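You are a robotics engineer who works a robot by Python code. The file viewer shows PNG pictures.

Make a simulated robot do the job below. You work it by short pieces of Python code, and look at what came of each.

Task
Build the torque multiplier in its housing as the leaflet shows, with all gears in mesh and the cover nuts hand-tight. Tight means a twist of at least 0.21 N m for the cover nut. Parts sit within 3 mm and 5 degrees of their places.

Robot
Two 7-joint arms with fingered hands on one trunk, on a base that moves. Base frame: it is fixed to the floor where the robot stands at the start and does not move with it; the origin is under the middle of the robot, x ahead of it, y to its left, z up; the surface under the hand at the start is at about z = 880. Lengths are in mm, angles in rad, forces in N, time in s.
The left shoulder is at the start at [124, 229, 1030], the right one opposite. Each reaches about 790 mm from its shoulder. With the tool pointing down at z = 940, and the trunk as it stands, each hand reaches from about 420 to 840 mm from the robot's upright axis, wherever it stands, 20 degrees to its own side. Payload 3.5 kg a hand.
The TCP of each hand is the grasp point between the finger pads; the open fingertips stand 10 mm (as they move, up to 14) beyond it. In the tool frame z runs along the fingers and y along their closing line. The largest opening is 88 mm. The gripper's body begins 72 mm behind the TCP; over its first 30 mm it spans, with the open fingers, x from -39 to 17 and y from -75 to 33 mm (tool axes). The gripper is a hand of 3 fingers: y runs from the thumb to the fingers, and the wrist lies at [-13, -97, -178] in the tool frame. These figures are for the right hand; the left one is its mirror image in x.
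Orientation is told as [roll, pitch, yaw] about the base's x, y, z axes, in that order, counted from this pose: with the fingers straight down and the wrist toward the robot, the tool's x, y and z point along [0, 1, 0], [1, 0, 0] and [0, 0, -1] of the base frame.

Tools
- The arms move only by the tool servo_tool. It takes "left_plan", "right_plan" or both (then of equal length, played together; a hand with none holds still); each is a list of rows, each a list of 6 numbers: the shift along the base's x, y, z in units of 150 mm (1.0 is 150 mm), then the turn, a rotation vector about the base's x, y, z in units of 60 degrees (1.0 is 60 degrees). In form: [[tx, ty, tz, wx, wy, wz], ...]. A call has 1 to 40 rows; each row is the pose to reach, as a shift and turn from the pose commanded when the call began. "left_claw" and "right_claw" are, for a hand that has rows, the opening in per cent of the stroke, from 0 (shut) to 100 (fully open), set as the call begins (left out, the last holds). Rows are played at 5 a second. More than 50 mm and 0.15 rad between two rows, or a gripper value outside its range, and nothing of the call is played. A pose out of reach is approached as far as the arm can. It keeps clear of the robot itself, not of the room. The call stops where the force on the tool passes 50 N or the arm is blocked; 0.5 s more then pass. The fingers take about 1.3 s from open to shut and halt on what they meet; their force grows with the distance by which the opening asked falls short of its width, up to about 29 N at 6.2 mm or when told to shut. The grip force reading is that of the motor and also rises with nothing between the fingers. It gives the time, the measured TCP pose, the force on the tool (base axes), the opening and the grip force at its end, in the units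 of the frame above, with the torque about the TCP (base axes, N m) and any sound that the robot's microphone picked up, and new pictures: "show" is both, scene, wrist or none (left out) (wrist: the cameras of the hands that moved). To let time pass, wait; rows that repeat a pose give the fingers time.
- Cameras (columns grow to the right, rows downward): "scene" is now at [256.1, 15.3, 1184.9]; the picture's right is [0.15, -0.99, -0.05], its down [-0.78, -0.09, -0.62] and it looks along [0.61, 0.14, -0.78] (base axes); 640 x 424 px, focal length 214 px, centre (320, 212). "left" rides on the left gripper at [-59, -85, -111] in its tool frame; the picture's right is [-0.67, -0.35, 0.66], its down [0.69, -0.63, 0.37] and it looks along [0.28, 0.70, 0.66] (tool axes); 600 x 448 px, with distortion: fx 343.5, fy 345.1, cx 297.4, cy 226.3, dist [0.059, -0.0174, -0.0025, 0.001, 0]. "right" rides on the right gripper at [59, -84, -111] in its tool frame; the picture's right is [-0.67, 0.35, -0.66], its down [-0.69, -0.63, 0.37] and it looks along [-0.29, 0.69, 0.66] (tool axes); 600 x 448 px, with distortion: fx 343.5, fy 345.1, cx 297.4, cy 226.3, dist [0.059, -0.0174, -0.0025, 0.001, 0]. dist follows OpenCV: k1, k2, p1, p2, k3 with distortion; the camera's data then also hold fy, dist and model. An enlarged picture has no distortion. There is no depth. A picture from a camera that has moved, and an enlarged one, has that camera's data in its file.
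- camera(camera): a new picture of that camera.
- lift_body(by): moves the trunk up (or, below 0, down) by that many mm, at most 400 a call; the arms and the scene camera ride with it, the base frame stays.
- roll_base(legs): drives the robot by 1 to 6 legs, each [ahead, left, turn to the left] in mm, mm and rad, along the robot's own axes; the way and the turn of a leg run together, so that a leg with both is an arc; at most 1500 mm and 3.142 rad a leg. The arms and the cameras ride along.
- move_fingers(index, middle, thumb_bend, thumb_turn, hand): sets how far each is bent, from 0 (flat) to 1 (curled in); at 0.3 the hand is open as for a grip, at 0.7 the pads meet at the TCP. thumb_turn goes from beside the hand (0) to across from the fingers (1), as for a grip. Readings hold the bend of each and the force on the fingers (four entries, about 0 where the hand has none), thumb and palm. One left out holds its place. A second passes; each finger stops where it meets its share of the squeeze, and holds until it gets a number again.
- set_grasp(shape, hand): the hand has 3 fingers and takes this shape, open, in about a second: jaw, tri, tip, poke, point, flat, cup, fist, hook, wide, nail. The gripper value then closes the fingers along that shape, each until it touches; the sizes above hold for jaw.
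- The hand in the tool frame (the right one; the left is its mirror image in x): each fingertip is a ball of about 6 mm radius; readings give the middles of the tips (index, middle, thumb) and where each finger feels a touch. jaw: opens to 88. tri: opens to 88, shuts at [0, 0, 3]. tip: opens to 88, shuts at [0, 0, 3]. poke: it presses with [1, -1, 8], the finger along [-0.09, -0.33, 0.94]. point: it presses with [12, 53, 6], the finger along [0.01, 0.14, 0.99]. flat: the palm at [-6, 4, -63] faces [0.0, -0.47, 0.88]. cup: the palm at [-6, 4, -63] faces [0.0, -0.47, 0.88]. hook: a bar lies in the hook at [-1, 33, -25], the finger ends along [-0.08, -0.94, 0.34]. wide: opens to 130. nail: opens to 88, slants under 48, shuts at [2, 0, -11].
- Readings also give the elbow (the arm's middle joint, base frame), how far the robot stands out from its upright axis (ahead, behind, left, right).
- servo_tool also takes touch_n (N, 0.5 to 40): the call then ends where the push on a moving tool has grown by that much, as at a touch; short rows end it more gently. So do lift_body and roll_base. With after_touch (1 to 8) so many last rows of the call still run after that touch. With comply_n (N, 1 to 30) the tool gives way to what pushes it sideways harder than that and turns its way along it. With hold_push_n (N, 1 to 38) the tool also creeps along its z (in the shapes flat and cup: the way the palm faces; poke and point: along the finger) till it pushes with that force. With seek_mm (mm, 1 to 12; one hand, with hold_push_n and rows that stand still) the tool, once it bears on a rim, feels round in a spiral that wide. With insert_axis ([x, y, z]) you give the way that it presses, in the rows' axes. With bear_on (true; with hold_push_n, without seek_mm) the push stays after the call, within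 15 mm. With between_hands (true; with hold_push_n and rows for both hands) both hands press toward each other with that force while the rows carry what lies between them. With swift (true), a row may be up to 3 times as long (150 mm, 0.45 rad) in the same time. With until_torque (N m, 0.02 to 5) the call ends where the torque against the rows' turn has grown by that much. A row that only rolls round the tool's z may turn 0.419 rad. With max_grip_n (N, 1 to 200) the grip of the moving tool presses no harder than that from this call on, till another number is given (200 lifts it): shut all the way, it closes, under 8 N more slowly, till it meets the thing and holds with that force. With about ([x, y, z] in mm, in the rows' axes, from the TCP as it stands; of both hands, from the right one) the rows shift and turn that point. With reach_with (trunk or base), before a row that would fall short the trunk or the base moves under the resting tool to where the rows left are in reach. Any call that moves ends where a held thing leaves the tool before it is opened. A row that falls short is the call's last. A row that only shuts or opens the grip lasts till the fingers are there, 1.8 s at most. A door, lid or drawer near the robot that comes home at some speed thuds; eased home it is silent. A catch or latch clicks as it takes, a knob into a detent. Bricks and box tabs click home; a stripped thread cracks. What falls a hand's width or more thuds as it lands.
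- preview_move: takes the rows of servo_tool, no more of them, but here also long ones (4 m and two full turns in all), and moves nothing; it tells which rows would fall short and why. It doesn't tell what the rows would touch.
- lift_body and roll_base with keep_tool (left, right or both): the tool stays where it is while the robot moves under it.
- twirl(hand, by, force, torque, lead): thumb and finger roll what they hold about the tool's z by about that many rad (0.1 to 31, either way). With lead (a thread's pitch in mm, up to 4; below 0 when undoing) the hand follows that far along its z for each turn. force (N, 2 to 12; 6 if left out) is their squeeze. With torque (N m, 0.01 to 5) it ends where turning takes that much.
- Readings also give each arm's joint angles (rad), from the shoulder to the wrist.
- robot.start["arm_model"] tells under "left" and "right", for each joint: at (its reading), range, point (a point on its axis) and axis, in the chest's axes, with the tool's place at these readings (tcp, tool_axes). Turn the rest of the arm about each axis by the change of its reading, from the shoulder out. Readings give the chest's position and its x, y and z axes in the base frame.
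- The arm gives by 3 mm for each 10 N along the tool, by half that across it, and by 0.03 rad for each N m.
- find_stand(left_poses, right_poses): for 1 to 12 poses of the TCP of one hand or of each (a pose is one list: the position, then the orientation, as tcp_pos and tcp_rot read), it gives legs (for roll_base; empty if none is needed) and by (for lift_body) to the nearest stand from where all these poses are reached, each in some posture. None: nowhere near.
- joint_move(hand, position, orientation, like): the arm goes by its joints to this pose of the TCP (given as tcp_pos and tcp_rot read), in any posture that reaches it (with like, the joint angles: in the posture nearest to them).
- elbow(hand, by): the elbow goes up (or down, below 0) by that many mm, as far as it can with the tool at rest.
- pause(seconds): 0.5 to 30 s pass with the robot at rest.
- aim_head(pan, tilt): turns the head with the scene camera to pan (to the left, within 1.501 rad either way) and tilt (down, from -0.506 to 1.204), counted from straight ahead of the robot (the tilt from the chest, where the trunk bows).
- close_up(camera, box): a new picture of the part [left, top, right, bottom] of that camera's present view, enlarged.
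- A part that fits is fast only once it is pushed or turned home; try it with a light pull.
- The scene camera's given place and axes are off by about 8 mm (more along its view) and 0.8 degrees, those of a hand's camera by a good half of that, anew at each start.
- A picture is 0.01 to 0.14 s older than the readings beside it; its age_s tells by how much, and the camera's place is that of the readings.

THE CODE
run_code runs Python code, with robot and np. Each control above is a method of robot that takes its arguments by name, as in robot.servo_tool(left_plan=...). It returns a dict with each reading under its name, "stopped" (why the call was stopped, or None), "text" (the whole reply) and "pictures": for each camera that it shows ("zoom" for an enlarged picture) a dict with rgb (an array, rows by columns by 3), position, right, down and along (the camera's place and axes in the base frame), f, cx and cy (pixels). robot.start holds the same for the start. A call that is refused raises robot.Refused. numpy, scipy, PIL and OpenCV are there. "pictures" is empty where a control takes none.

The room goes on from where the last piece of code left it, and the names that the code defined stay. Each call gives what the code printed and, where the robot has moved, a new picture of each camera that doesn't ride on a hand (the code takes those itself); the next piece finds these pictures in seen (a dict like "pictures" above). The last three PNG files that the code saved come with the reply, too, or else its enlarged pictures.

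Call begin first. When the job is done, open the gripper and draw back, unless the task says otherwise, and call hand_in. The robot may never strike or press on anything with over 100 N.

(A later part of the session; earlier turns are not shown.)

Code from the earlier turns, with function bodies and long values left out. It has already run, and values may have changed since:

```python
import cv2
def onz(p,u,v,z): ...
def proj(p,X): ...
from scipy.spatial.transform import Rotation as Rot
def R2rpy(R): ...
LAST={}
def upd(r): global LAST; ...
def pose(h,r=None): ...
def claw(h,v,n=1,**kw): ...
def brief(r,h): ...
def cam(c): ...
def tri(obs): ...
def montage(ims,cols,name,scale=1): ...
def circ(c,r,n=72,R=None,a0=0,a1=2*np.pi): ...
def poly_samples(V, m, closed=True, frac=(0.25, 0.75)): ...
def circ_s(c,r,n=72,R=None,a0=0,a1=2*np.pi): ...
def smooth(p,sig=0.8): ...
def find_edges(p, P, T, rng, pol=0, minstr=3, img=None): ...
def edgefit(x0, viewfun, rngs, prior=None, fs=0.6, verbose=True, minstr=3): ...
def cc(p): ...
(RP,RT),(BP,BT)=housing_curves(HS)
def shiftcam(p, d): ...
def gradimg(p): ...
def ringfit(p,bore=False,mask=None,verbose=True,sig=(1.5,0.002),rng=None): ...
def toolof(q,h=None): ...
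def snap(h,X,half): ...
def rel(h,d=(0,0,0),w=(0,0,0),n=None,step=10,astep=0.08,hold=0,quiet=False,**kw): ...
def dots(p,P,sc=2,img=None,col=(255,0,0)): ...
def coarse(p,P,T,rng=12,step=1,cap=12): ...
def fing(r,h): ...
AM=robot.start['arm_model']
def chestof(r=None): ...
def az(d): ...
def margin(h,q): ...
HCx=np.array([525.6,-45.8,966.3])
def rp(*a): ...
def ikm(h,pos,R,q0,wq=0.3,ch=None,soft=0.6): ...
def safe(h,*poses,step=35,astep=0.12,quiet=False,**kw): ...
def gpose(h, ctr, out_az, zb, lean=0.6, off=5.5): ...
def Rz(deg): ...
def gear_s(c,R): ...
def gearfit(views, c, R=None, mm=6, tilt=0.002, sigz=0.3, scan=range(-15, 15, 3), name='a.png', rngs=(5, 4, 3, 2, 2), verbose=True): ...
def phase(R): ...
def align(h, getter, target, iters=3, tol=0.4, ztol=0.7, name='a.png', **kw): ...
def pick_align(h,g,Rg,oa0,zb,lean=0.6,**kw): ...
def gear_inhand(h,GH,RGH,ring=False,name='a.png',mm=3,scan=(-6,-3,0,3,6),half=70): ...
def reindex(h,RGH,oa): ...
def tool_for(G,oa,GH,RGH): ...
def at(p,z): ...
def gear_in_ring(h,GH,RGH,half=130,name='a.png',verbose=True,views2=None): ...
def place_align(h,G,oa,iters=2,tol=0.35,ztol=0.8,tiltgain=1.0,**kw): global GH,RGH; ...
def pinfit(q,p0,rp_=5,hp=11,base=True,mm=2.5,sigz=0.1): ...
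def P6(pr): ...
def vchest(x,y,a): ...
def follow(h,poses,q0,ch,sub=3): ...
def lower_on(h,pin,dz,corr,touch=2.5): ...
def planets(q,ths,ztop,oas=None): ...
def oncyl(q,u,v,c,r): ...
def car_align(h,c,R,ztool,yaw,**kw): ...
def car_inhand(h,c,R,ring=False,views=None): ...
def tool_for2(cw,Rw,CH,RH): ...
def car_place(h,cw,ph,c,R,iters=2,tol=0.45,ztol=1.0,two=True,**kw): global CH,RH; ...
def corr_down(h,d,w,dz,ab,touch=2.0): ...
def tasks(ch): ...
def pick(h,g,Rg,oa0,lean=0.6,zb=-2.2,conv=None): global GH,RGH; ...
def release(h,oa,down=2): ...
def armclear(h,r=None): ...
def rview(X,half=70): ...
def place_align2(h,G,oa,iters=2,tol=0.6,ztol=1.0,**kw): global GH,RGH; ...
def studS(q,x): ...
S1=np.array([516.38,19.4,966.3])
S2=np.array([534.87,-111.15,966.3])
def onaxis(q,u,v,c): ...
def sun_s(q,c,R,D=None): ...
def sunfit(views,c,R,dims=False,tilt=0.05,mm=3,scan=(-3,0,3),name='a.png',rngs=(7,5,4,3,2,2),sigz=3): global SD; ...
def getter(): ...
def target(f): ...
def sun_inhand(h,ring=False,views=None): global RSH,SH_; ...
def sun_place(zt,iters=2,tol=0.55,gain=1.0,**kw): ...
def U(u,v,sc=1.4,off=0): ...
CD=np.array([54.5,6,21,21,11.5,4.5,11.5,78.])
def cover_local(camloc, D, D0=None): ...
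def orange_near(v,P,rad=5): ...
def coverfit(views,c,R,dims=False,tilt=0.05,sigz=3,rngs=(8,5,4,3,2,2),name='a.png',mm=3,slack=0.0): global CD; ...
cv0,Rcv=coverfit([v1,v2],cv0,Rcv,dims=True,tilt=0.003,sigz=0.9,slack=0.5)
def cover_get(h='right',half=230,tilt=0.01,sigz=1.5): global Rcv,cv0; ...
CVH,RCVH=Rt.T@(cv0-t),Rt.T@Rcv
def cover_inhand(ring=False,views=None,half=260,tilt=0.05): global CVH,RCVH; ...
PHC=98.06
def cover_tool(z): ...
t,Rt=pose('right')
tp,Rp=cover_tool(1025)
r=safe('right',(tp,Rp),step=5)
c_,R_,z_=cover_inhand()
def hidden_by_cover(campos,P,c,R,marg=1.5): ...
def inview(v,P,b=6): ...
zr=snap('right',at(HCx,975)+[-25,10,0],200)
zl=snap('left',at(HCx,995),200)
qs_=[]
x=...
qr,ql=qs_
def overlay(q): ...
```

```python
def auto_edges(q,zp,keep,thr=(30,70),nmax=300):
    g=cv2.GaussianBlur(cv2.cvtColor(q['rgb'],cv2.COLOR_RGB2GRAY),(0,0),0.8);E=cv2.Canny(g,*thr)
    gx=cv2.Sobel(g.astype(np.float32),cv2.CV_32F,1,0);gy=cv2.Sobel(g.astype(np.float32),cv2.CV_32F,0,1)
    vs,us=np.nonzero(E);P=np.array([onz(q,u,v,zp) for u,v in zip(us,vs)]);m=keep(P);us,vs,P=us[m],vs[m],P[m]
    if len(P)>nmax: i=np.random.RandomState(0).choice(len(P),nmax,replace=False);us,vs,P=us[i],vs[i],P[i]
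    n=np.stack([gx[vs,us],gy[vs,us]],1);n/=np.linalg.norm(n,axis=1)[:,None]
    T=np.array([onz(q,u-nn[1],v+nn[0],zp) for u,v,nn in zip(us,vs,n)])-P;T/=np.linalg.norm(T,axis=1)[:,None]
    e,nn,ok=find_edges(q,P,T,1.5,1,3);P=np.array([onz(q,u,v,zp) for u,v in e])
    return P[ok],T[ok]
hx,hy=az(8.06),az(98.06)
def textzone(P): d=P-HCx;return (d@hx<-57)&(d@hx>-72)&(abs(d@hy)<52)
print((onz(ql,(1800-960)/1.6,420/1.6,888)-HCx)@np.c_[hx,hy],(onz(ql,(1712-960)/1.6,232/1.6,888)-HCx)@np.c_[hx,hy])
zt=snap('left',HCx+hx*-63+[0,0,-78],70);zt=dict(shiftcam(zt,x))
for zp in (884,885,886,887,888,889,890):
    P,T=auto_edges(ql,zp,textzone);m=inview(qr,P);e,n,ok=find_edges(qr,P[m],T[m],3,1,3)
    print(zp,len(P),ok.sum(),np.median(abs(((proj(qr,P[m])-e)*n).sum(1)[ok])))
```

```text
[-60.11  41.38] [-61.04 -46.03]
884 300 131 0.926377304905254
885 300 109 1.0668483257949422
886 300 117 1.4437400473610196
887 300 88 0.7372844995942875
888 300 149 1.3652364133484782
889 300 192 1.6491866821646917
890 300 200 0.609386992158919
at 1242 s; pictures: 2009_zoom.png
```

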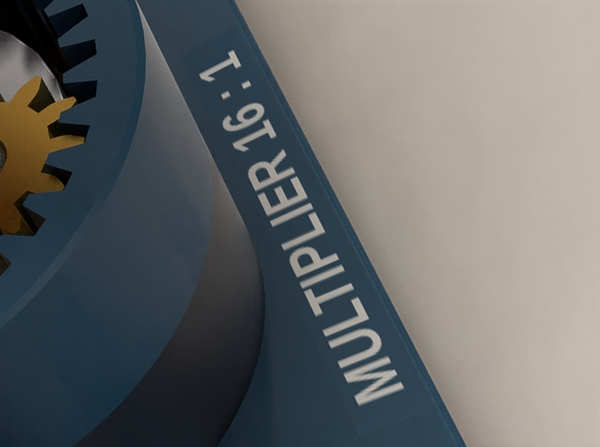

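```python
best=[]
for zp in np.arange(889,894,0.5):
    P,T=auto_edges(ql,zp,textzone);m=inview(qr,P);e,n,ok=find_edges(qr,P[m],T[m],3,1,3)
    best.append((np.median(abs(((proj(qr,P[m])-e)*n).sum(1)[ok])),zp));print(zp,ok.sum(),round(best[-1][0],2))
ZP=min(best)[1]
TXT={'left':auto_edges(ql,ZP,textzone,nmax=120),'right':auto_edges(qr,ZP,textzone,nmax=120)}
def hfit(v,c=None,R=None,ring=True,verbose=True,rng=14):
    smooth(v);gradimg(v)
    PT=[studS(v,[S1[0],S1[1],966.3,21.9,4,2.8,11.4]),circ_s(HCx-[0,0,0.3],54.4,60)]+([(RP,RT)] if ring else [])
    P=np.vstack([a[0] for a in PT]);T=np.vstack([a[1] for a in PT])
    m=inview(v,P);Pt,Tt=TXT[v['hand']];mt=inview(v,Pt)
    if c is not None: m&=~hidden_by_cover(v['position'],P,c,R,2.5);mt&=~hidden_by_cover(v['position'],Pt,c,R,2.5)
    P,T,Pt,Tt=P[m],T[m],Pt[mt],Tt[mt]
    d,sc=coarse(v,np.vstack([P,Pt[::2]]),np.vstack([T,Tt[::2]]),rng=rng)
    vf=lambda x:[(shiftcam(v,x),P,T,0),(shiftcam(v,x),Pt,Tt,1)]
    x,s=edgefit(np.r_[-d,0,0,0],vf,[4,3,2,1.5],lambda x:np.r_[x[:3]/1.5,x[3:]/0.002],verbose=verbose)
    if verbose: print(' shift',x[:3],np.degrees(x[3:]))
    return shiftcam(v,x),np.vstack([P,Pt])
def cover_meas(zt,show=True):
    global CVH,RCVH
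    t,Rt=pose('right');c=t+Rt@CVH;R=Rt@RCVH
    vr=snap('right',(c+HCx)/2+[-12,5,0],250);vl=snap('left',(c+HCx)/2,190)
    t,Rt=toolof(vr['full']);c=t+Rt@CVH;R=Rt@RCVH
    qr,Pr=hfit(vr,c,R,verbose=False);ql,Pl=hfit(vl,c,R,verbose=False)
    t,Rt=toolof(qr);c=t+Rt@CVH;R=Rt@RCVH
    c1,R1=coverfit([qr],c,R,name=None);c2,R2=coverfit([ql],c1,R1,name=None,mm=2,sigz=1.0)
    c,R=coverfit([qr,ql],c1,R1,name=None,mm=0,rngs=(5,4,3,2,2))
    CVH,RCVH=Rt.T@(c-t),Rt.T@R
    d=at(HCx,zt)-c;w=Rot.from_matrix(Rz(PHC)@R.T).as_rotvec()
    print('t',LAST['clock'],'right',c1-at(HCx,0),'%.2f'%phase(R1),'left',c2-at(HCx,0),'%.2f'%phase(R2))
    print('  both',c-at(HCx,0),'phase %.2f'%phase(R),'n%',(R[:2,2]*100).round(1),'holes',(c+66*R[:,0]-S1)[:2],(c-66*R[:,0]-S2)[:2],'in tool',CVH)
    if show:
        ims=[]
        for q,Ph in ((qr,Pr),(ql,Pl)):
            P,T,l=cover_local(R.T@(q['position']-c),CD)
            ims.append(dots(q,Ph,1.4,img=dots(q,c+P@R.T,1.4,col=(0,255,255))))
        montage(ims,2,'a.png')
    return c,R,d,w,Rt@CVH
c_,R_,d,w,ab=cover_meas(1012)
```

```text
889.0 192 1.65
889.5 192 1.18
890.0 200 0.61
890.5 197 0.18
891.0 199 0.66
891.5 201 1.28
892.0 200 1.93
892.5 197 2.4
893.0 131 2.15
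893.5 107 1.67
n 136 median px 0.29 inl 0.94
n 140 median px 0.33 inl 0.94
n 271 median px 0.59 inl 0.74
t 1242.1 right [  -2.16    0.04 1025.25] 98.85 left [  -1.93    0.01 1026.04] 98.75
  both [  -2.14   -0.05 1025.84] phase 98.84 n% [ 0.3 -0.3] holes [-3.06 -0.04] [-1.27  0.08] in tool [-1.58 -0.4  16.59]
at 1242 s; pictures: a.png
```

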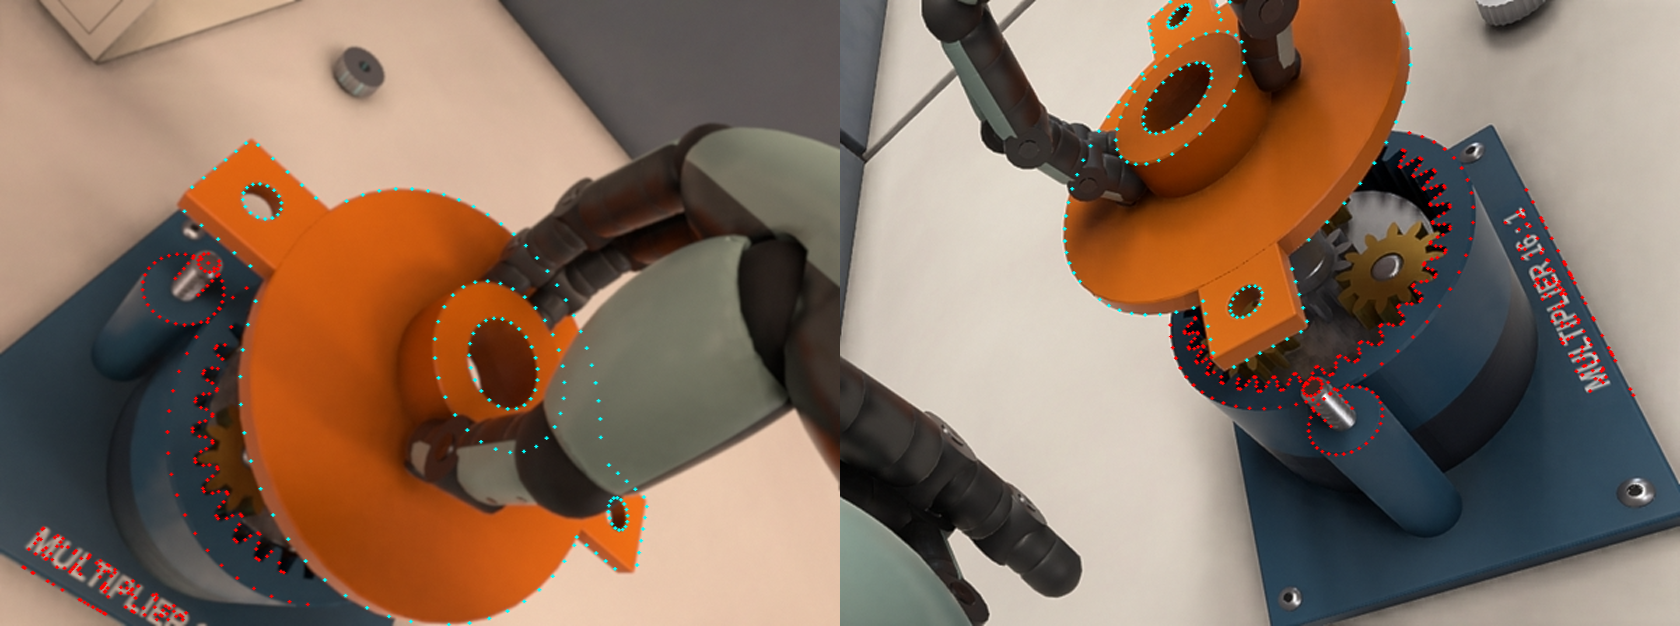

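```python
r=rel('right',d,w,n=5,hold=1,about=[float(a) for a in ab],touch_n=3)
c_,R_,d,w,ab=cover_meas(998)
if np.linalg.norm(d[:2])<1.8 and not r['stopped']:
    r=corr_down('right',d*[1,1,0],w,-d[2],ab,touch=2.0)
    c_,R_,d,w,ab=cover_meas(990)
```

```text
right t 1243.5 pos [525.1, -43.1, 1028.5] rot [-0.006, -0.002, 0.113] F [1.1, -0.8, -2.0] M [-0.01, 0.01, 0.0] w 33.9 gf 14.1 stop None
n 135 median px 0.34 inl 0.92
n 160 median px 0.31 inl 0.94
n 294 median px 0.40 inl 0.93
t 1243.5 right [  -1.14   -0.3  1010.94] 97.82 left [  -1.17   -0.16 1011.39] 97.72
  both [  -1.16   -0.31 1011.17] phase 97.74 n% [ 0.5 -0.2] holes [-0.83 -0.11] [-1.53 -0.36] in tool [-1.48 -0.44 16.91]
right t 1247.1 pos [527.5, -43.3, 1015.6] rot [-0.017, -0.009, 0.111] F [0.1, 0.6, -2.1] M [0.0, 0.03, -0.02] w 33.9 gf 14.3 stop None
  tips [[4.1, 22.0, 3.5], [-9.2, 23.1, 2.9], [0.4, -24.3, 2.7]] ff [8.1, 5.1, 0.0, 0.1, 12.7, 0.0] touch [[4.3, 19.3, 3.5], [-7.6, 19.2, 3.1], [-0.3, -20.9, 2.8]]
n 134 median px 0.36 inl 0.92
n 161 median px 0.31 inl 0.88
n 294 median px 0.36 inl 0.91
t 1247.1 right [  0.61   0.49 998.32] 97.81 left [  0.68   0.46 998.39] 97.77
  both [  0.65   0.48 998.37] phase 97.79 n% [-0.3  0.4] holes [0.93 0.67] [0.32 0.44] in tool [-1.43 -0.41 17.11]
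at 1247 s; pictures: scene, a.png
```

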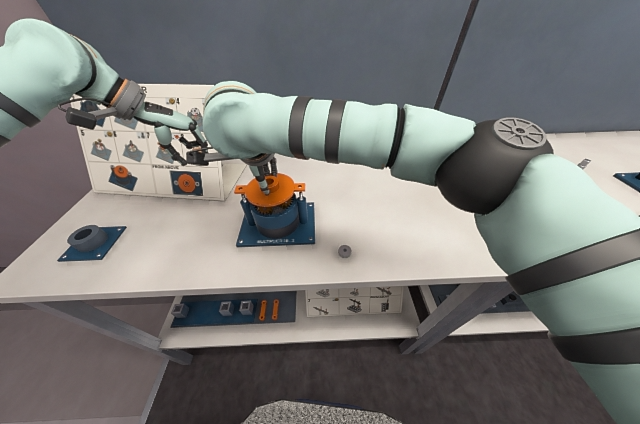

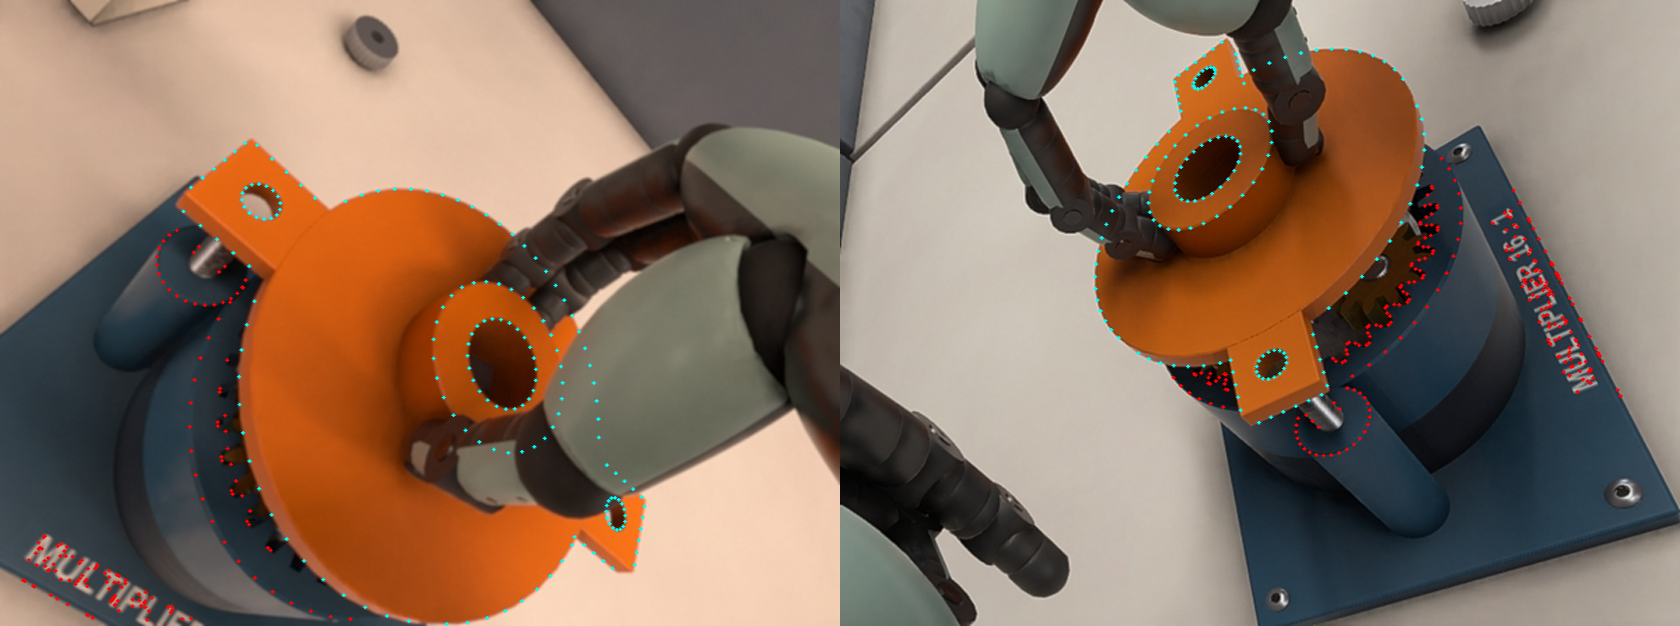

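```python
r=corr_down('right',d*[0.8,0.8,0],w*0.7,7.5,ab,touch=2.5)
c_,R_,d,w,ab=cover_meas(980)
```

```text
right t 1249.8 pos [527.3, -44.4, 1009.0] rot [-0.01, -0.006, 0.119] F [0.0, 0.4, -2.0] M [0.02, -0.01, 0.0] w 33.9 gf 13.7 stop stopped in row 10 (right hand): the force on the tool changed by as much as was asked; the commanded pose now lies on the row's line, as far along as the tool got
  tips [[4.1, 22.0, 3.5], [-9.2, 23.1, 2.9], [-0.2, -24.4, 2.8]] ff [8.4, 4.8, 0.1, 0.0, 12.8, 0.0] touch [[4.3, 20.4, 4.0], [-7.4, 20.0, 3.1], [-0.2, -21.5, 3.6]]
n 133 median px 0.40 inl 0.92
n 161 median px 0.33 inl 0.89
n 297 median px 0.38 inl 0.92
t 1249.8 right [  1.08  -0.25 992.02] 98.43 left [  1.01  -0.31 992.26] 98.28
  both [  0.99  -0.27 992.21] phase 98.42 n% [ 0.3 -2.4] holes [ 0.55 -0.2 ] [ 1.38 -0.19] in tool [-1.1  -0.64 16.98]
at 1250 s; pictures: scene, a.png
```

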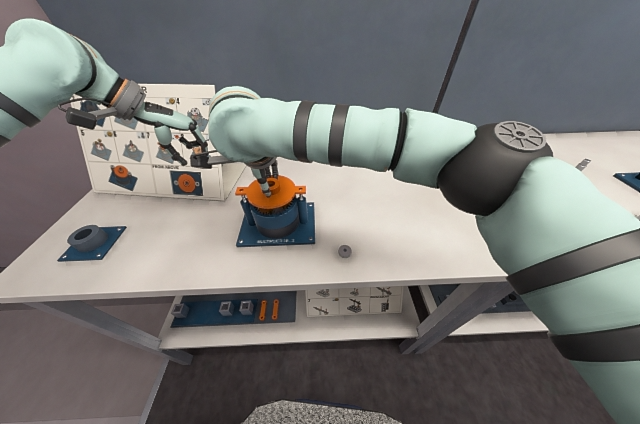

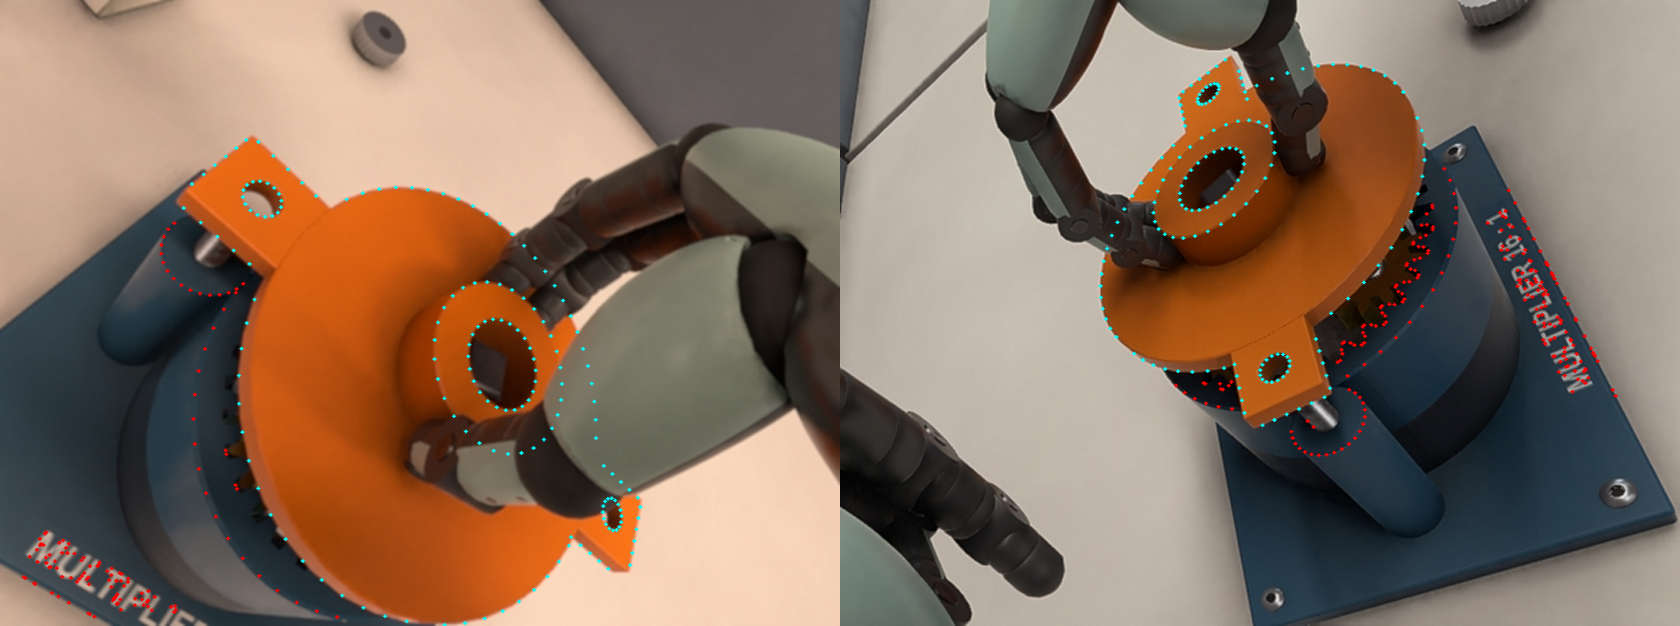

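```python
print(d,np.degrees(w))
r=corr_down('right',d*[0.8,0.8,0],w*0.8,2.5,ab,touch=3.0)
c_,R_,d,w,ab=cover_meas(980)
```

```text
[ -0.99   0.27 -12.21] [-1.36 -0.18 -0.36]
right t 1251.1 pos [525.0, -44.6, 1008.0] rot [-0.032, -0.004, 0.114] F [0.1, 0.8, -2.0] M [0.01, -0.02, 0.01] w 33.9 gf 14.5 stop None
  tips [[4.1, 22.0, 3.5], [-9.2, 23.1, 2.9], [-0.3, -24.6, 2.0]] ff [8.3, 5.2, 0.0, 0.0, 12.4, 0.0] touch [[3.5, 19.9, 2.9], [-7.9, 20.2, 2.6], [-0.4, -21.1, 3.3]]
n 136 median px 0.34 inl 0.88
n 160 median px 0.32 inl 0.89
n 296 median px 0.39 inl 0.90
t 1251.1 right [  0.02   0.01 990.45] 98.18 left [ -0.23  -0.14 990.67] 98.14
  both [ -0.21   0.02 990.72] phase 98.19 n% [0.1 1.8] holes [-0.39  0.13] [-0.08  0.05] in tool [-1.39 -0.62 16.93]
at 1251 s; pictures: scene, a.png
```

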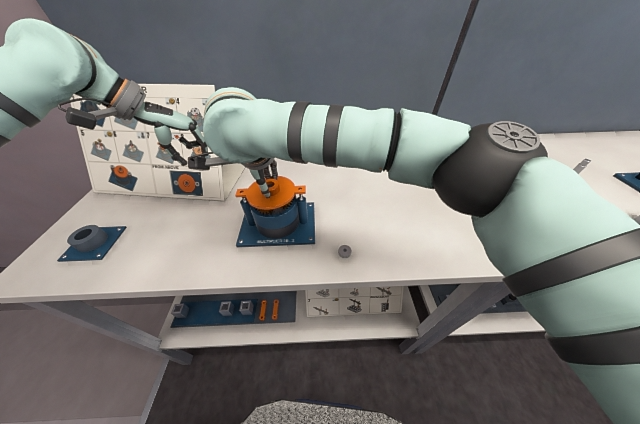

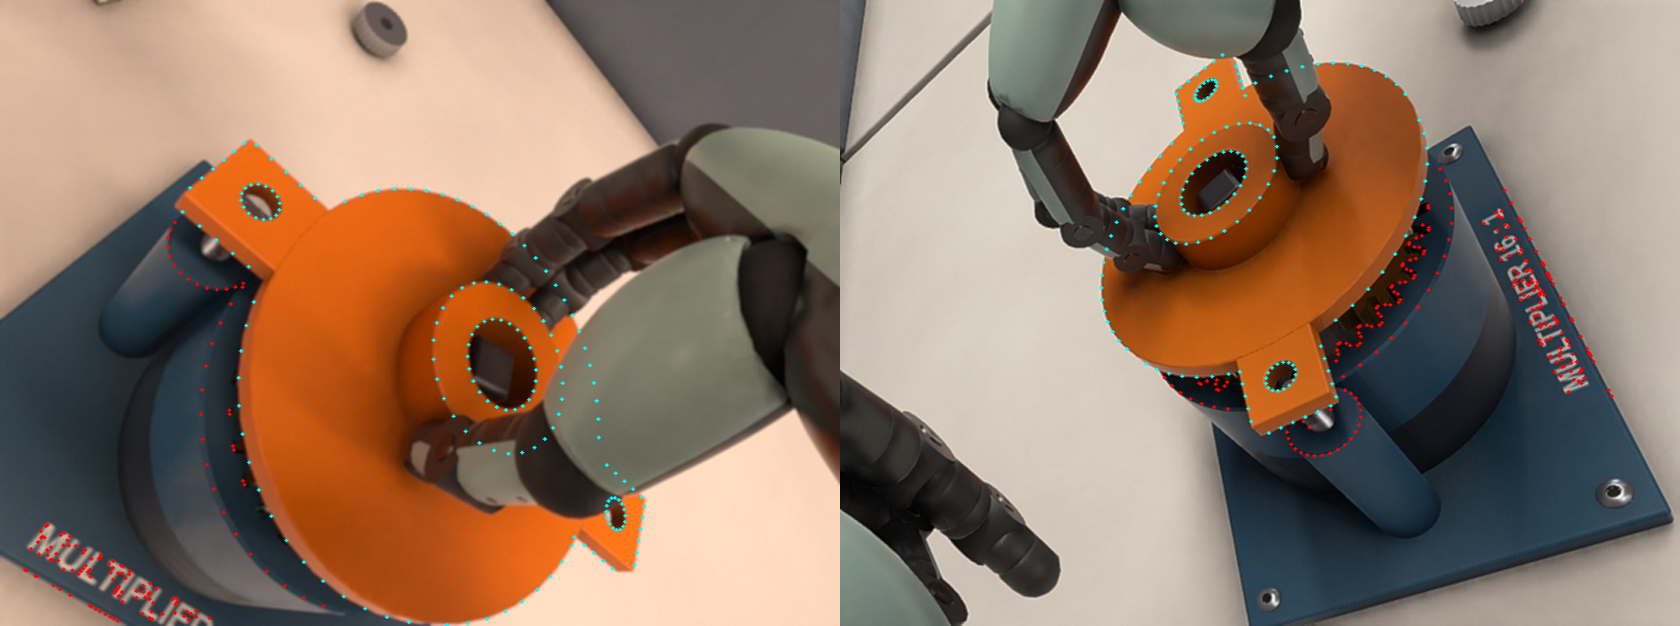

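```python
print(d,np.degrees(w))
r=corr_down('right',d*[0.5,0.5,0],w*0.9,7,ab,touch=3.0)
c_,R_,d,w,ab=cover_meas(975)
```

```text
[  0.21  -0.02 -10.72] [ 1.01 -0.08 -0.13]
right t 1253.2 pos [525.1, -44.0, 1000.4] rot [-0.019, -0.006, 0.115] F [0.9, -0.8, -2.2] M [-0.02, -0.03, 0.03] w 33.9 gf 13.4 stop None
  tips [[4.1, 22.0, 3.5], [-9.2, 23.1, 2.9], [-0.2, -25.4, 2.4]] ff [8.1, 5.1, 0.0, 0.1, 12.5, 0.1] touch [[4.2, 19.7, 2.4], [-8.1, 20.4, 3.2], [0.1, -20.7, 3.3]]
n 134 median px 0.37 inl 0.90
n 160 median px 0.33 inl 0.91
n 295 median px 0.31 inl 0.88
t 1253.2 right [ -0.1    0.1  983.66] 98.40 left [  0.04   0.31 983.76] 98.36
  both [  0.07   0.07 983.53] phase 98.34 n% [-0.2  0.2] holes [-0.29  0.17] [0.38 0.12] in tool [-1.41 -0.32 17.34]
at 1253 s; pictures: scene, a.png
```

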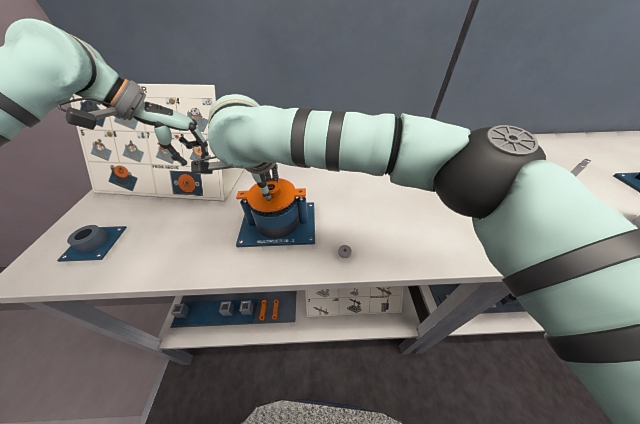

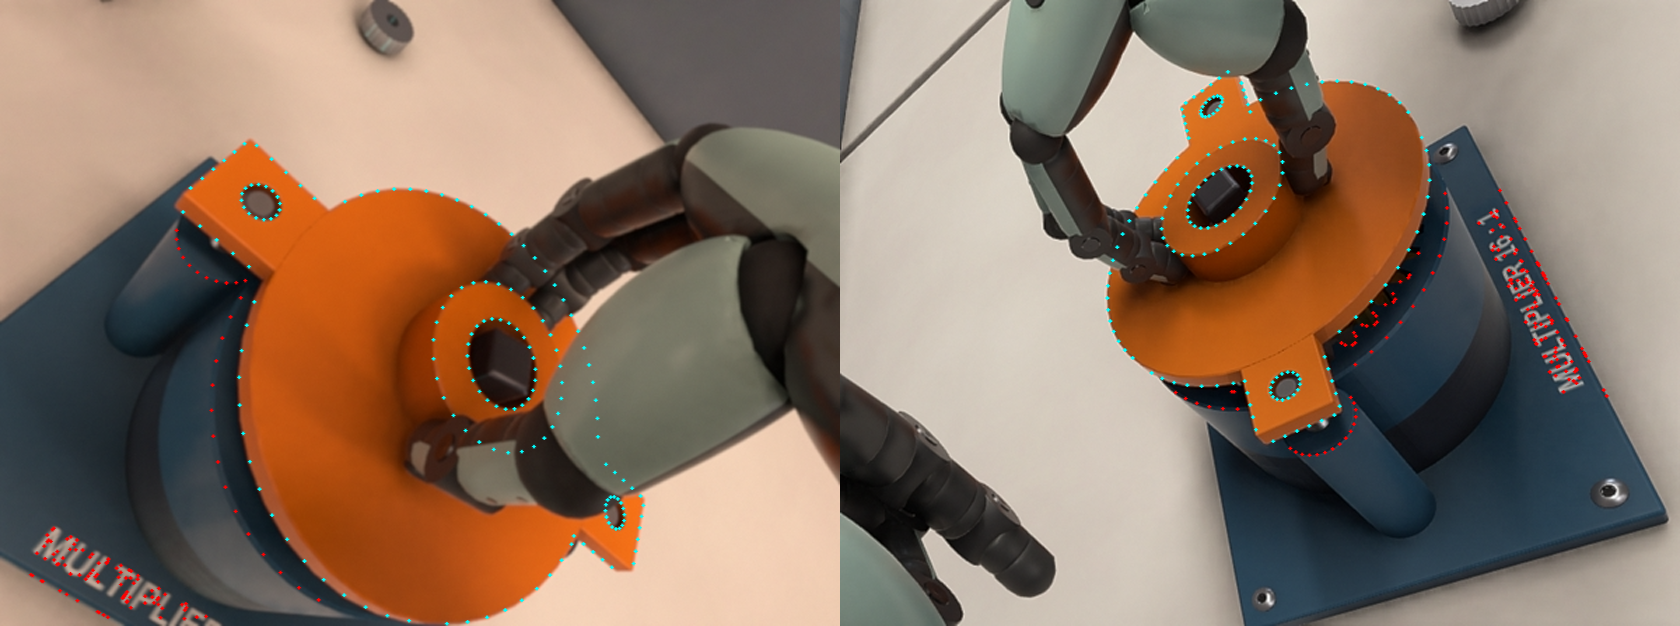

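```python
r=rel('right',[0,0,-19],n=19,touch_n=4);fing(r,'right')
c_,R_,d,w,ab=cover_meas(966.3)
```

```text
right t 1257.6 pos [525.8, -43.5, 984.0] rot [-0.019, -0.008, 0.113] F [0.0, 0.5, 0.1] M [0.01, -0.05, -0.04] w 29.1 gf 13.8 stop stopped in row 19 (right hand): the force on the tool changed by as much as was asked; the commanded pose now lies on the row's line, as far along as the tool got
  tips [[5.1, 20.2, 3.0], [-10.0, 21.1, 2.1], [-0.5, -20.8, 2.1]] ff [8.1, 5.1, 0.0, 0.1, 12.4, 0.0] touch [[4.9, 18.9, 2.6], [-6.4, 20.9, 8.1], [0.2, -20.9, 2.6]]
n 111 median px 0.34 inl 0.86
n 136 median px 0.25 inl 0.87
n 246 median px 0.26 inl 0.86
t 1257.6 right [ -0.19  -0.35 966.55] 98.60 left [ -0.09  -0.21 966.63] 98.71
  both [ -0.09  -0.37 966.47] phase 98.61 n% [0.  0.1] holes [-0.75 -0.31] [ 0.52 -0.27] in tool [-1.31 -0.74 17.76]
at 1258 s; pictures: scene, a.png
```

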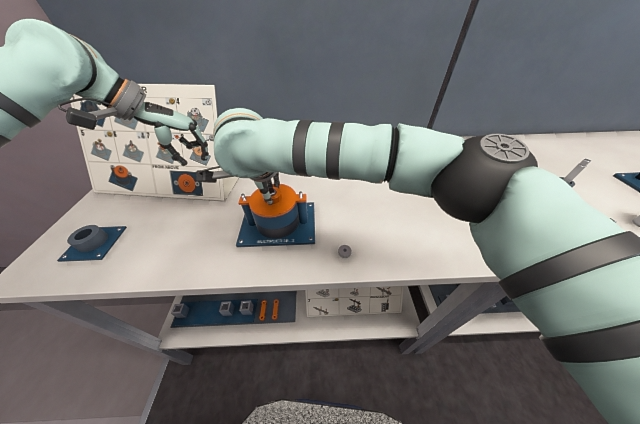

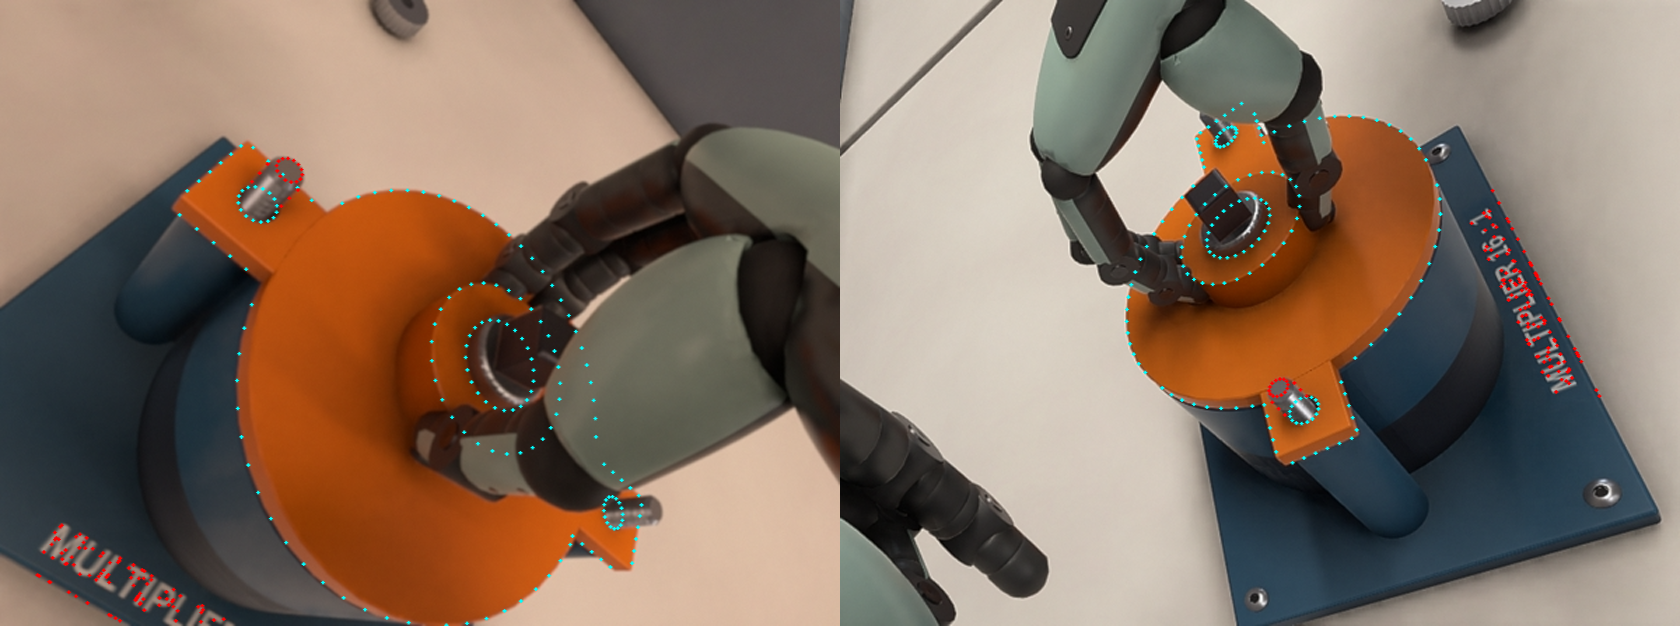

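```python
r=claw('right',68,n=5);brief(r,'right');fing(r,'right')
r=rel('right',[0,0,8],n=4,touch_n=3);fing(r,'right')
if not r['stopped']:
    r=rel('right',[0,0,55],n=7)
CVF=at(HCx,966.4);RCF=Rz(98.4)
def cover_check(hands=('right','left'),name='a.png',half=200):
    qs=[hfit(snap(h,at(HCx,965),half),CVF,RCF,ring=False,verbose=False)[0] for h in hands]
    c,R=coverfit(qs,CVF,RCF,name=name,mm=0,rngs=(5,4,3,2,2))
    print('cover',c-at(HCx,0),'phase %.2f'%phase(R),'n%',(R[:2,2]*100).round(1));return qs
qs_=cover_check()
```

```text
right t 1259.7 pos [525.6, -43.2, 983.8] rot [-0.011, -0.008, 0.114] F [-0.1, 0.0, -0.2] M [0.0, 0.0, 0.03] w 59.6 gf 0.1 stop None
  tips [[4.8, 34.6, 2.9], [-10.1, 35.9, 2.4], [-0.4, -37.8, 3.6]] ff [0.1, 0.0, 0.1, 0.0, 0.0, 0.0] touch None
right t 1261.0 pos [524.0, -44.8, 991.8] rot [-0.011, -0.008, 0.114] F [0.6, -0.2, -0.7] M [0.03, -0.01, -0.05] w 59.6 gf 0.0 stop None
  tips [[4.8, 34.6, 2.9], [-10.1, 35.9, 2.4], [-0.4, -37.8, 3.6]] ff [0.0, 0.0, 0.1, 0.1, 0.0, 0.0] touch None
right t 1262.8 pos [525.8, -45.0, 1046.6] rot [-0.011, -0.008, 0.114] F [-0.5, -0.1, -0.8] M [-0.01, 0.0, -0.02] w 59.6 gf 0.0 stop None
n 268 median px 0.33 inl 0.86
cover [ -0.1   -0.43 966.53] phase 98.63 n% [0.1 0.1]
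at 1263 s; pictures: scene, a.png
```

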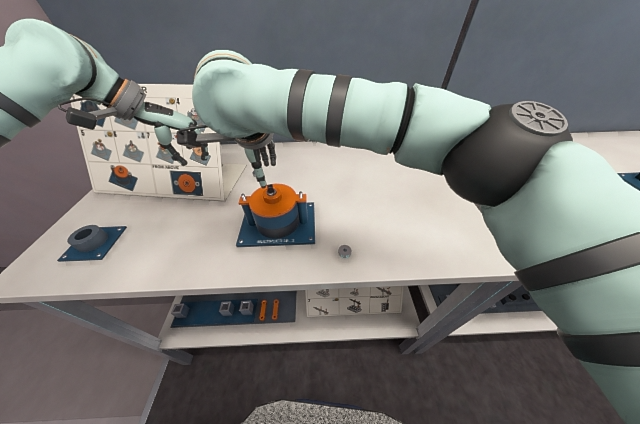

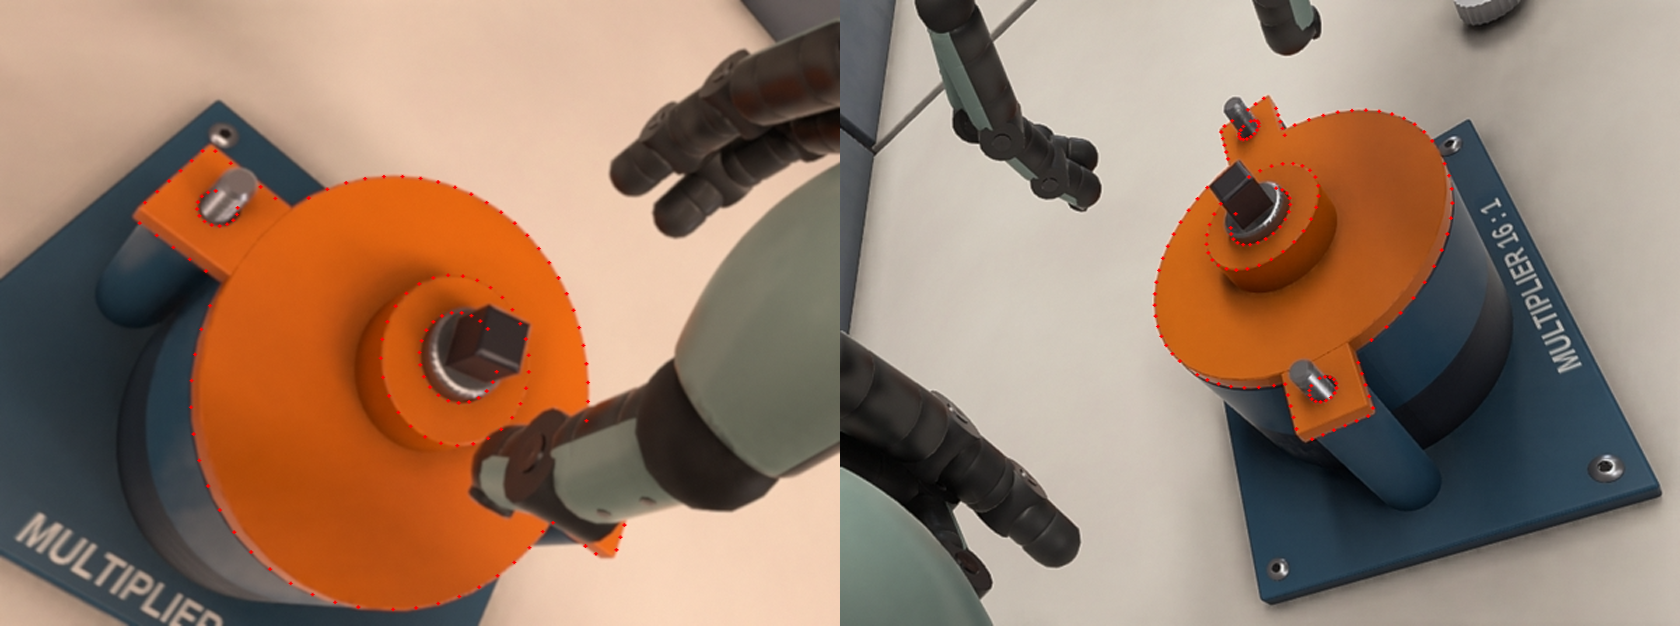

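```python
print(np.round(AM['right']['range'],2))
P2=at(S2,1000)
q0=LAST['right_joint angles'];ch=chestof()
for sgn in (1,-1):
    out=[]
    ms,qs=follow('right',[pose('right'),(P2,rp(0,0,0.114))],q0,ch);q=qs[-1]
    for k in range(1,14):
        y=0.114+sgn*0.2*k;q,e1,e2=ikm('right',P2,rp(0,0,y),q,wq=0.3,ch=ch)
        if e1>1 or e2>0.01: break
        out.append((round(y,2),round(margin('right',q).min(),2)))
    print(out,np.round(q,2))
r=upd(robot.set_grasp(shape='tip',hand='right'))
r=claw('right',45,n=3)
N1=np.array([460,-216,886.])
r=safe('right',(np.array([500,-200,1046.]),rp(0,0,0.6)),(np.array([455,-245,960.]),rp(0,0,1.1)));fing(r,'right')
n1=snap('right',N1,70)
r=safe('right',(np.array([440,-222,950.]),rp(0,0,0.3)))
n2=snap('right',N1,70)
montage([n1,n2],2,'a.png',1.4)
```

```text
[[-1.15  2.97]
 [-0.4   2.57]
 [-2.57  2.57]
 [ 0.03  2.51]
 [-2.86  2.86]
 [-2.86  2.86]
 [-3.    3.  ]]
[(0.31, np.float64(0.87)), (0.51, np.float64(0.89)), (0.71, np.float64(0.91)), (0.91, np.float64(0.9)), (1.11, np.float64(0.88)), (1.31, np.float64(0.84)), (1.51, np.float64(0.79)), (1.71, np.float64(0.68)), (1.91, np.float64(0.6)), (2.11, np.float64(0.52))] [ 1.91 -0.   -0.53  0.2   2.35 -2.28 -0.81]
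[(-0.09, np.float64(0.78)), (-0.29, np.float64(0.66)), (-0.49, np.float64(0.56)), (-0.69, np.float64(0.48)), (-0.89, np.float64(0.31)), (-1.09, np.float64(0.12)), (-1.29, np.float64(0.02))] [ 2.13 -0.3  -1.98  0.05  2.84 -2.46  2.98]
right t 1268.5 pos [454.5, -245.5, 959.2] rot [-0.005, -0.003, 1.096] F [0.0, -0.2, 0.0] M [-0.02, -0.02, 0.03] w 39.6 gf 0.1 stop None
  q [1.391, 0.941, -0.932, 2.047, 1.745, -1.363, 0.681]
  tips [[1.0, 25.9, 3.1], [-7.8, -2.4, -39.5], [-0.4, -27.4, 3.5]] ff [0.1, 0.0, 0.0, 0.0, 0.0, 0.1] touch None
right t 1270.2 pos [438.9, -220.1, 951.1] rot [0.007, 0.0, 0.302] F [0.0, 0.3, 0.2] M [-0.04, 0.01, 0.04] w 39.6 gf 0.0 stop None
  q [1.621, 0.799, -1.199, 2.18, 1.532, -1.81, 2.007]
at 1270 s; pictures: scene, a.png
```

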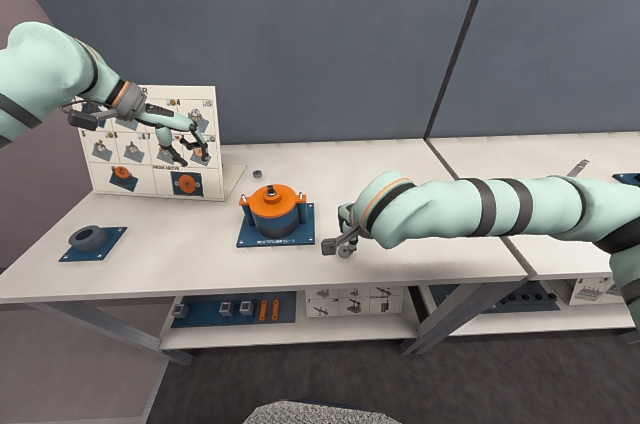

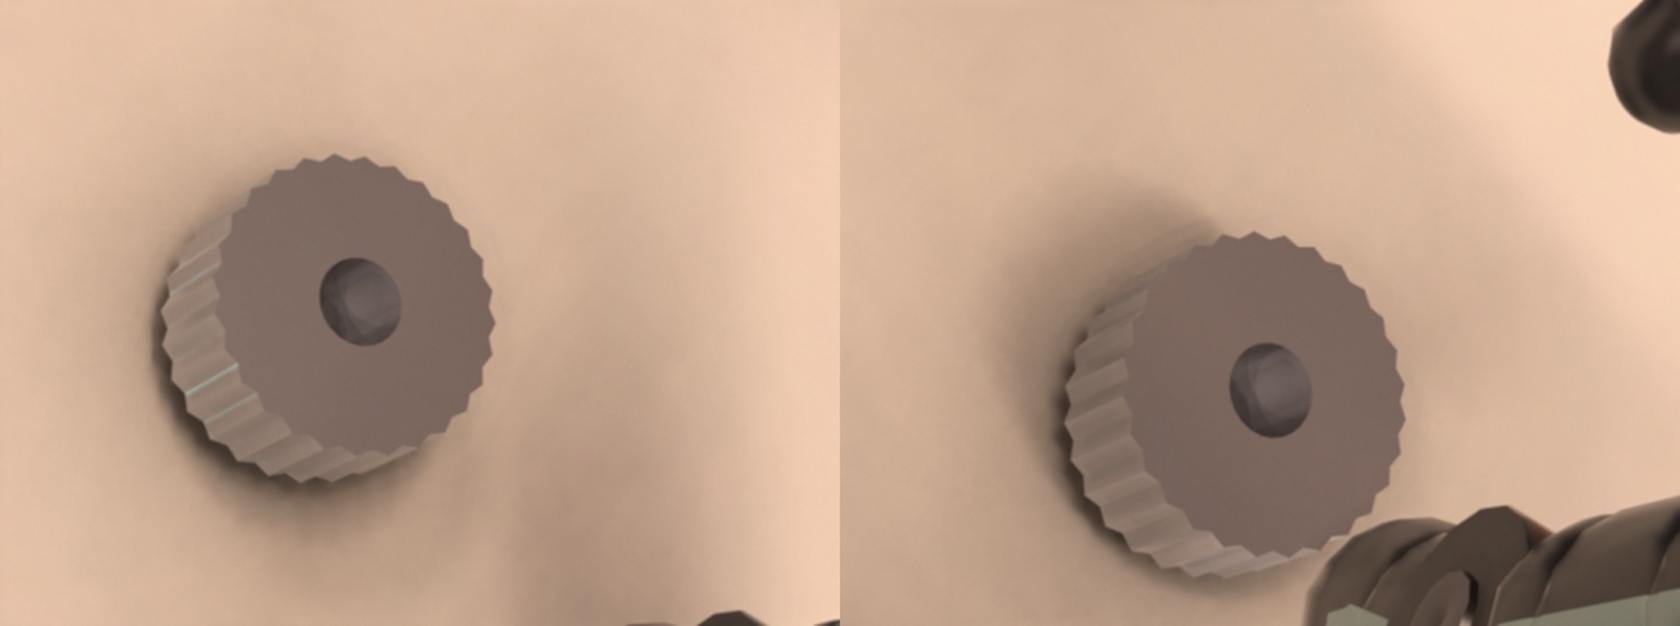

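```python
X,e=tri([(n1,*U(360,302)),(n2,*U(1270,390,off=840))]);print(X,e)
# radial profile of the top face's outline on the far side
smooth(n1)
a=np.radians(np.arange(0,360,1.0));c=onz(n1,*U(360,302),X[2])
P=c+14*np.c_[np.cos(a),np.sin(a),0*a];T=np.c_[-np.sin(a),np.cos(a),0*a]
e,n,ok=find_edges(n1,P,T,14,0,2);Q=np.array([onz(n1,u,v,X[2]) for u,v in e])-c;rr=np.hypot(Q[:,0],Q[:,1])
print(np.round(rr[::6],1))
sp=abs(np.fft.rfft(np.clip(rr-np.median(rr),-0.6,0.6)));print(np.argsort(-sp)[:5])
P=c+4*np.c_[np.cos(a),np.sin(a),0*a];e,n,ok=find_edges(n1,P,T,6,0,2);Q=np.array([onz(n1,u,v,X[2]) for u,v in e])-c;print('bore',np.median(np.hypot(Q[:,0],Q[:,1])))
print('bottom',oncyl(n1,*U(163,312),c,np.percentile(rr,90)))
```

```text
[ 448.8  -220.81  896.67] [0.51, 0.51]
[14.3 14.9 14.3 14.8 14.4 14.7 14.5 14.6 14.6 14.5 14.7 14.5 14.9 14.4 14.9 14.4 14.9 14.4 14.8 14.4 14.7 14.5 14.6 14.6 14.6 14.6 14.5 14.7 14.3 14.8 14.3
 14.8 14.2 14.8 14.2 14.6 14.3 14.5 14.4 14.4 14.6 14.3 14.6 14.2 14.7 14.2 14.7 14.2 15.4 15.1 14.5 14.4 14.5 14.5 14.5 14.6 14.4 14.7 14.3 14.8]
[28  2  1  5  3]
bore 4.313406360236412
bottom (np.float64(-173.1), np.float64(886.2))
at 1270 s; pictures: none, as the robot has not moved
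```

```python
NT=28;ND=np.array([15.0,14.1,14.0,4.25])   # r out, r in, height, r bore ; origin: centre of top face
def nut_local(camloc,D,D0=None):
    D0=D if D0 is None else D0
    ro,ri,H,rb=D;k=np.arange(2*NT);a=k*np.pi/NT;r=np.where(k%2==0,ro,ri)
    V=np.c_[r*np.cos(a),r*np.sin(a),0*a];P,T=poly_samples(V,1)
    am=(k+0.5)*np.pi/NT;n=np.c_[np.cos(am),np.sin(am),0*am];v=camloc-n*D0[0];f=(v*n).sum(1)/np.linalg.norm(v[:,:2],axis=1)
    near=f>0.3
    Pb,Tb=circ_s([0,0,0],rb,24)
    ac=np.arctan2(camloc[1],camloc[0]);b=np.arccos(min(D0[0]/np.hypot(*camloc[:2]),0.99))
    return np.vstack([P,P[near]-[0,0,H],Pb]),np.vstack([T,T[near],Tb])
def nutfit(views,c,R,dims=False,tilt=0.05,sigz=3,rngs=(7,5,4,3,2,2),name='a.png',mm=3,slack=0,masks=None,verbose=True):
    global ND
    c=np.array(c,float);q=views[0];gradimg(q);dep=(c-q['position'])@q['along'];best=(-1,)
    for a in np.arange(0,360/NT,360/NT/6):
        Ra=R@Rz(a-180/NT);P,T=nut_local(Ra.T@(q['position']-c),ND);P=c+P@Ra.T;T=T@Ra.T
        if masks is not None: m=masks[0](P);P=P[m];T=T[m]
        d,sc=coarse(q,P,T,rng=int(mm*q['f']/dep)+1,step=2,cap=6)
        if sc>best[0]: best=(sc,c+d,Ra)
    _,c1,R1=best
    if sigz<1.1: c1=q['position']+(c1-q['position'])*(c[2]-q['position'][2])/(c1[2]-q['position'][2])
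    cl=[R1.T@(v['position']-c1) for v in views];D0=ND.copy();nv=len(views);L0=[nut_local(k,ND) for k in cl]
    ms=[None if masks is None else masks[i](c1+L[0]@R1.T) for i,L in enumerate(L0)]
    off=[np.zeros(3)]
    for v,L in list(zip(views,L0))[1:]:
        if slack: gradimg(v);off.append(coarse(v,c1+L[0]@R1.T,L[1]@R1.T,rng=int(2*v['f']/((c-v['position'])@v['along']))+1,step=1,cap=6)[0])
        else: off.append(np.zeros(3))
    def RR(x): return Rot.from_rotvec(x[3:6]).as_matrix()@R1
    def vf(x):
        L=[nut_local(k,x[6:10],D0) for k in cl] if dims else L0
        return [(v,x[:3]+(x[10+3*(i-1):13+3*(i-1)] if i else 0)+P@RR(x).T,T@RR(x).T,0,m) for i,(v,(P,T),m) in enumerate(zip(views,L,ms))]
    x0=np.r_[c1,0,0,0,ND,np.concatenate(off)[3:]]
    n0=Rot.from_matrix(R1@R.T).as_rotvec()
    pr=lambda x:np.r_[x[3:5]/tilt,(x[2]-c[2])/sigz,(x[6:10]-D0)/(2 if dims else 0.01),x[10:]/(slack or 0.01)]
    x,s=edgefit(x0,vf,rngs,pr,minstr=1.2,verbose=verbose)
    if name: montage([dots(a[0],a[1] if a[4] is None else a[1][a[4]],1.4) for a in vf(x)],2,name)
    if dims: ND=x[6:10].copy();print('dims',ND,'slack',x[10:])
    return x[:3],RR(x)
nc,nR=nutfit([n1,n2],at(X,895.5),np.eye(3),dims=True,tilt=0.003,sigz=1.0,slack=0.5);print(nc,phase(nR))
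nc,nR=nutfit([n1,n2],at(nc,881+ND[2]),nR,dims=True,tilt=0.003,sigz=1.0,slack=0.5);print(nc,phase(nR))
```

```text
n 188 median px 0.09 inl 0.91
dims [15.07 14.17 13.83  4.34] slack [ 0.6  -0.01  1.1 ]
[ 448.59 -220.67  896.03] -6.730856348826288
n 188 median px 0.09 inl 0.91
dims [15.09 14.2  13.84  4.35] slack [ 0.63 -0.17  1.11]
[ 448.72 -220.55  895.76] -6.741968996299794
at 1270 s; pictures: a.png
```

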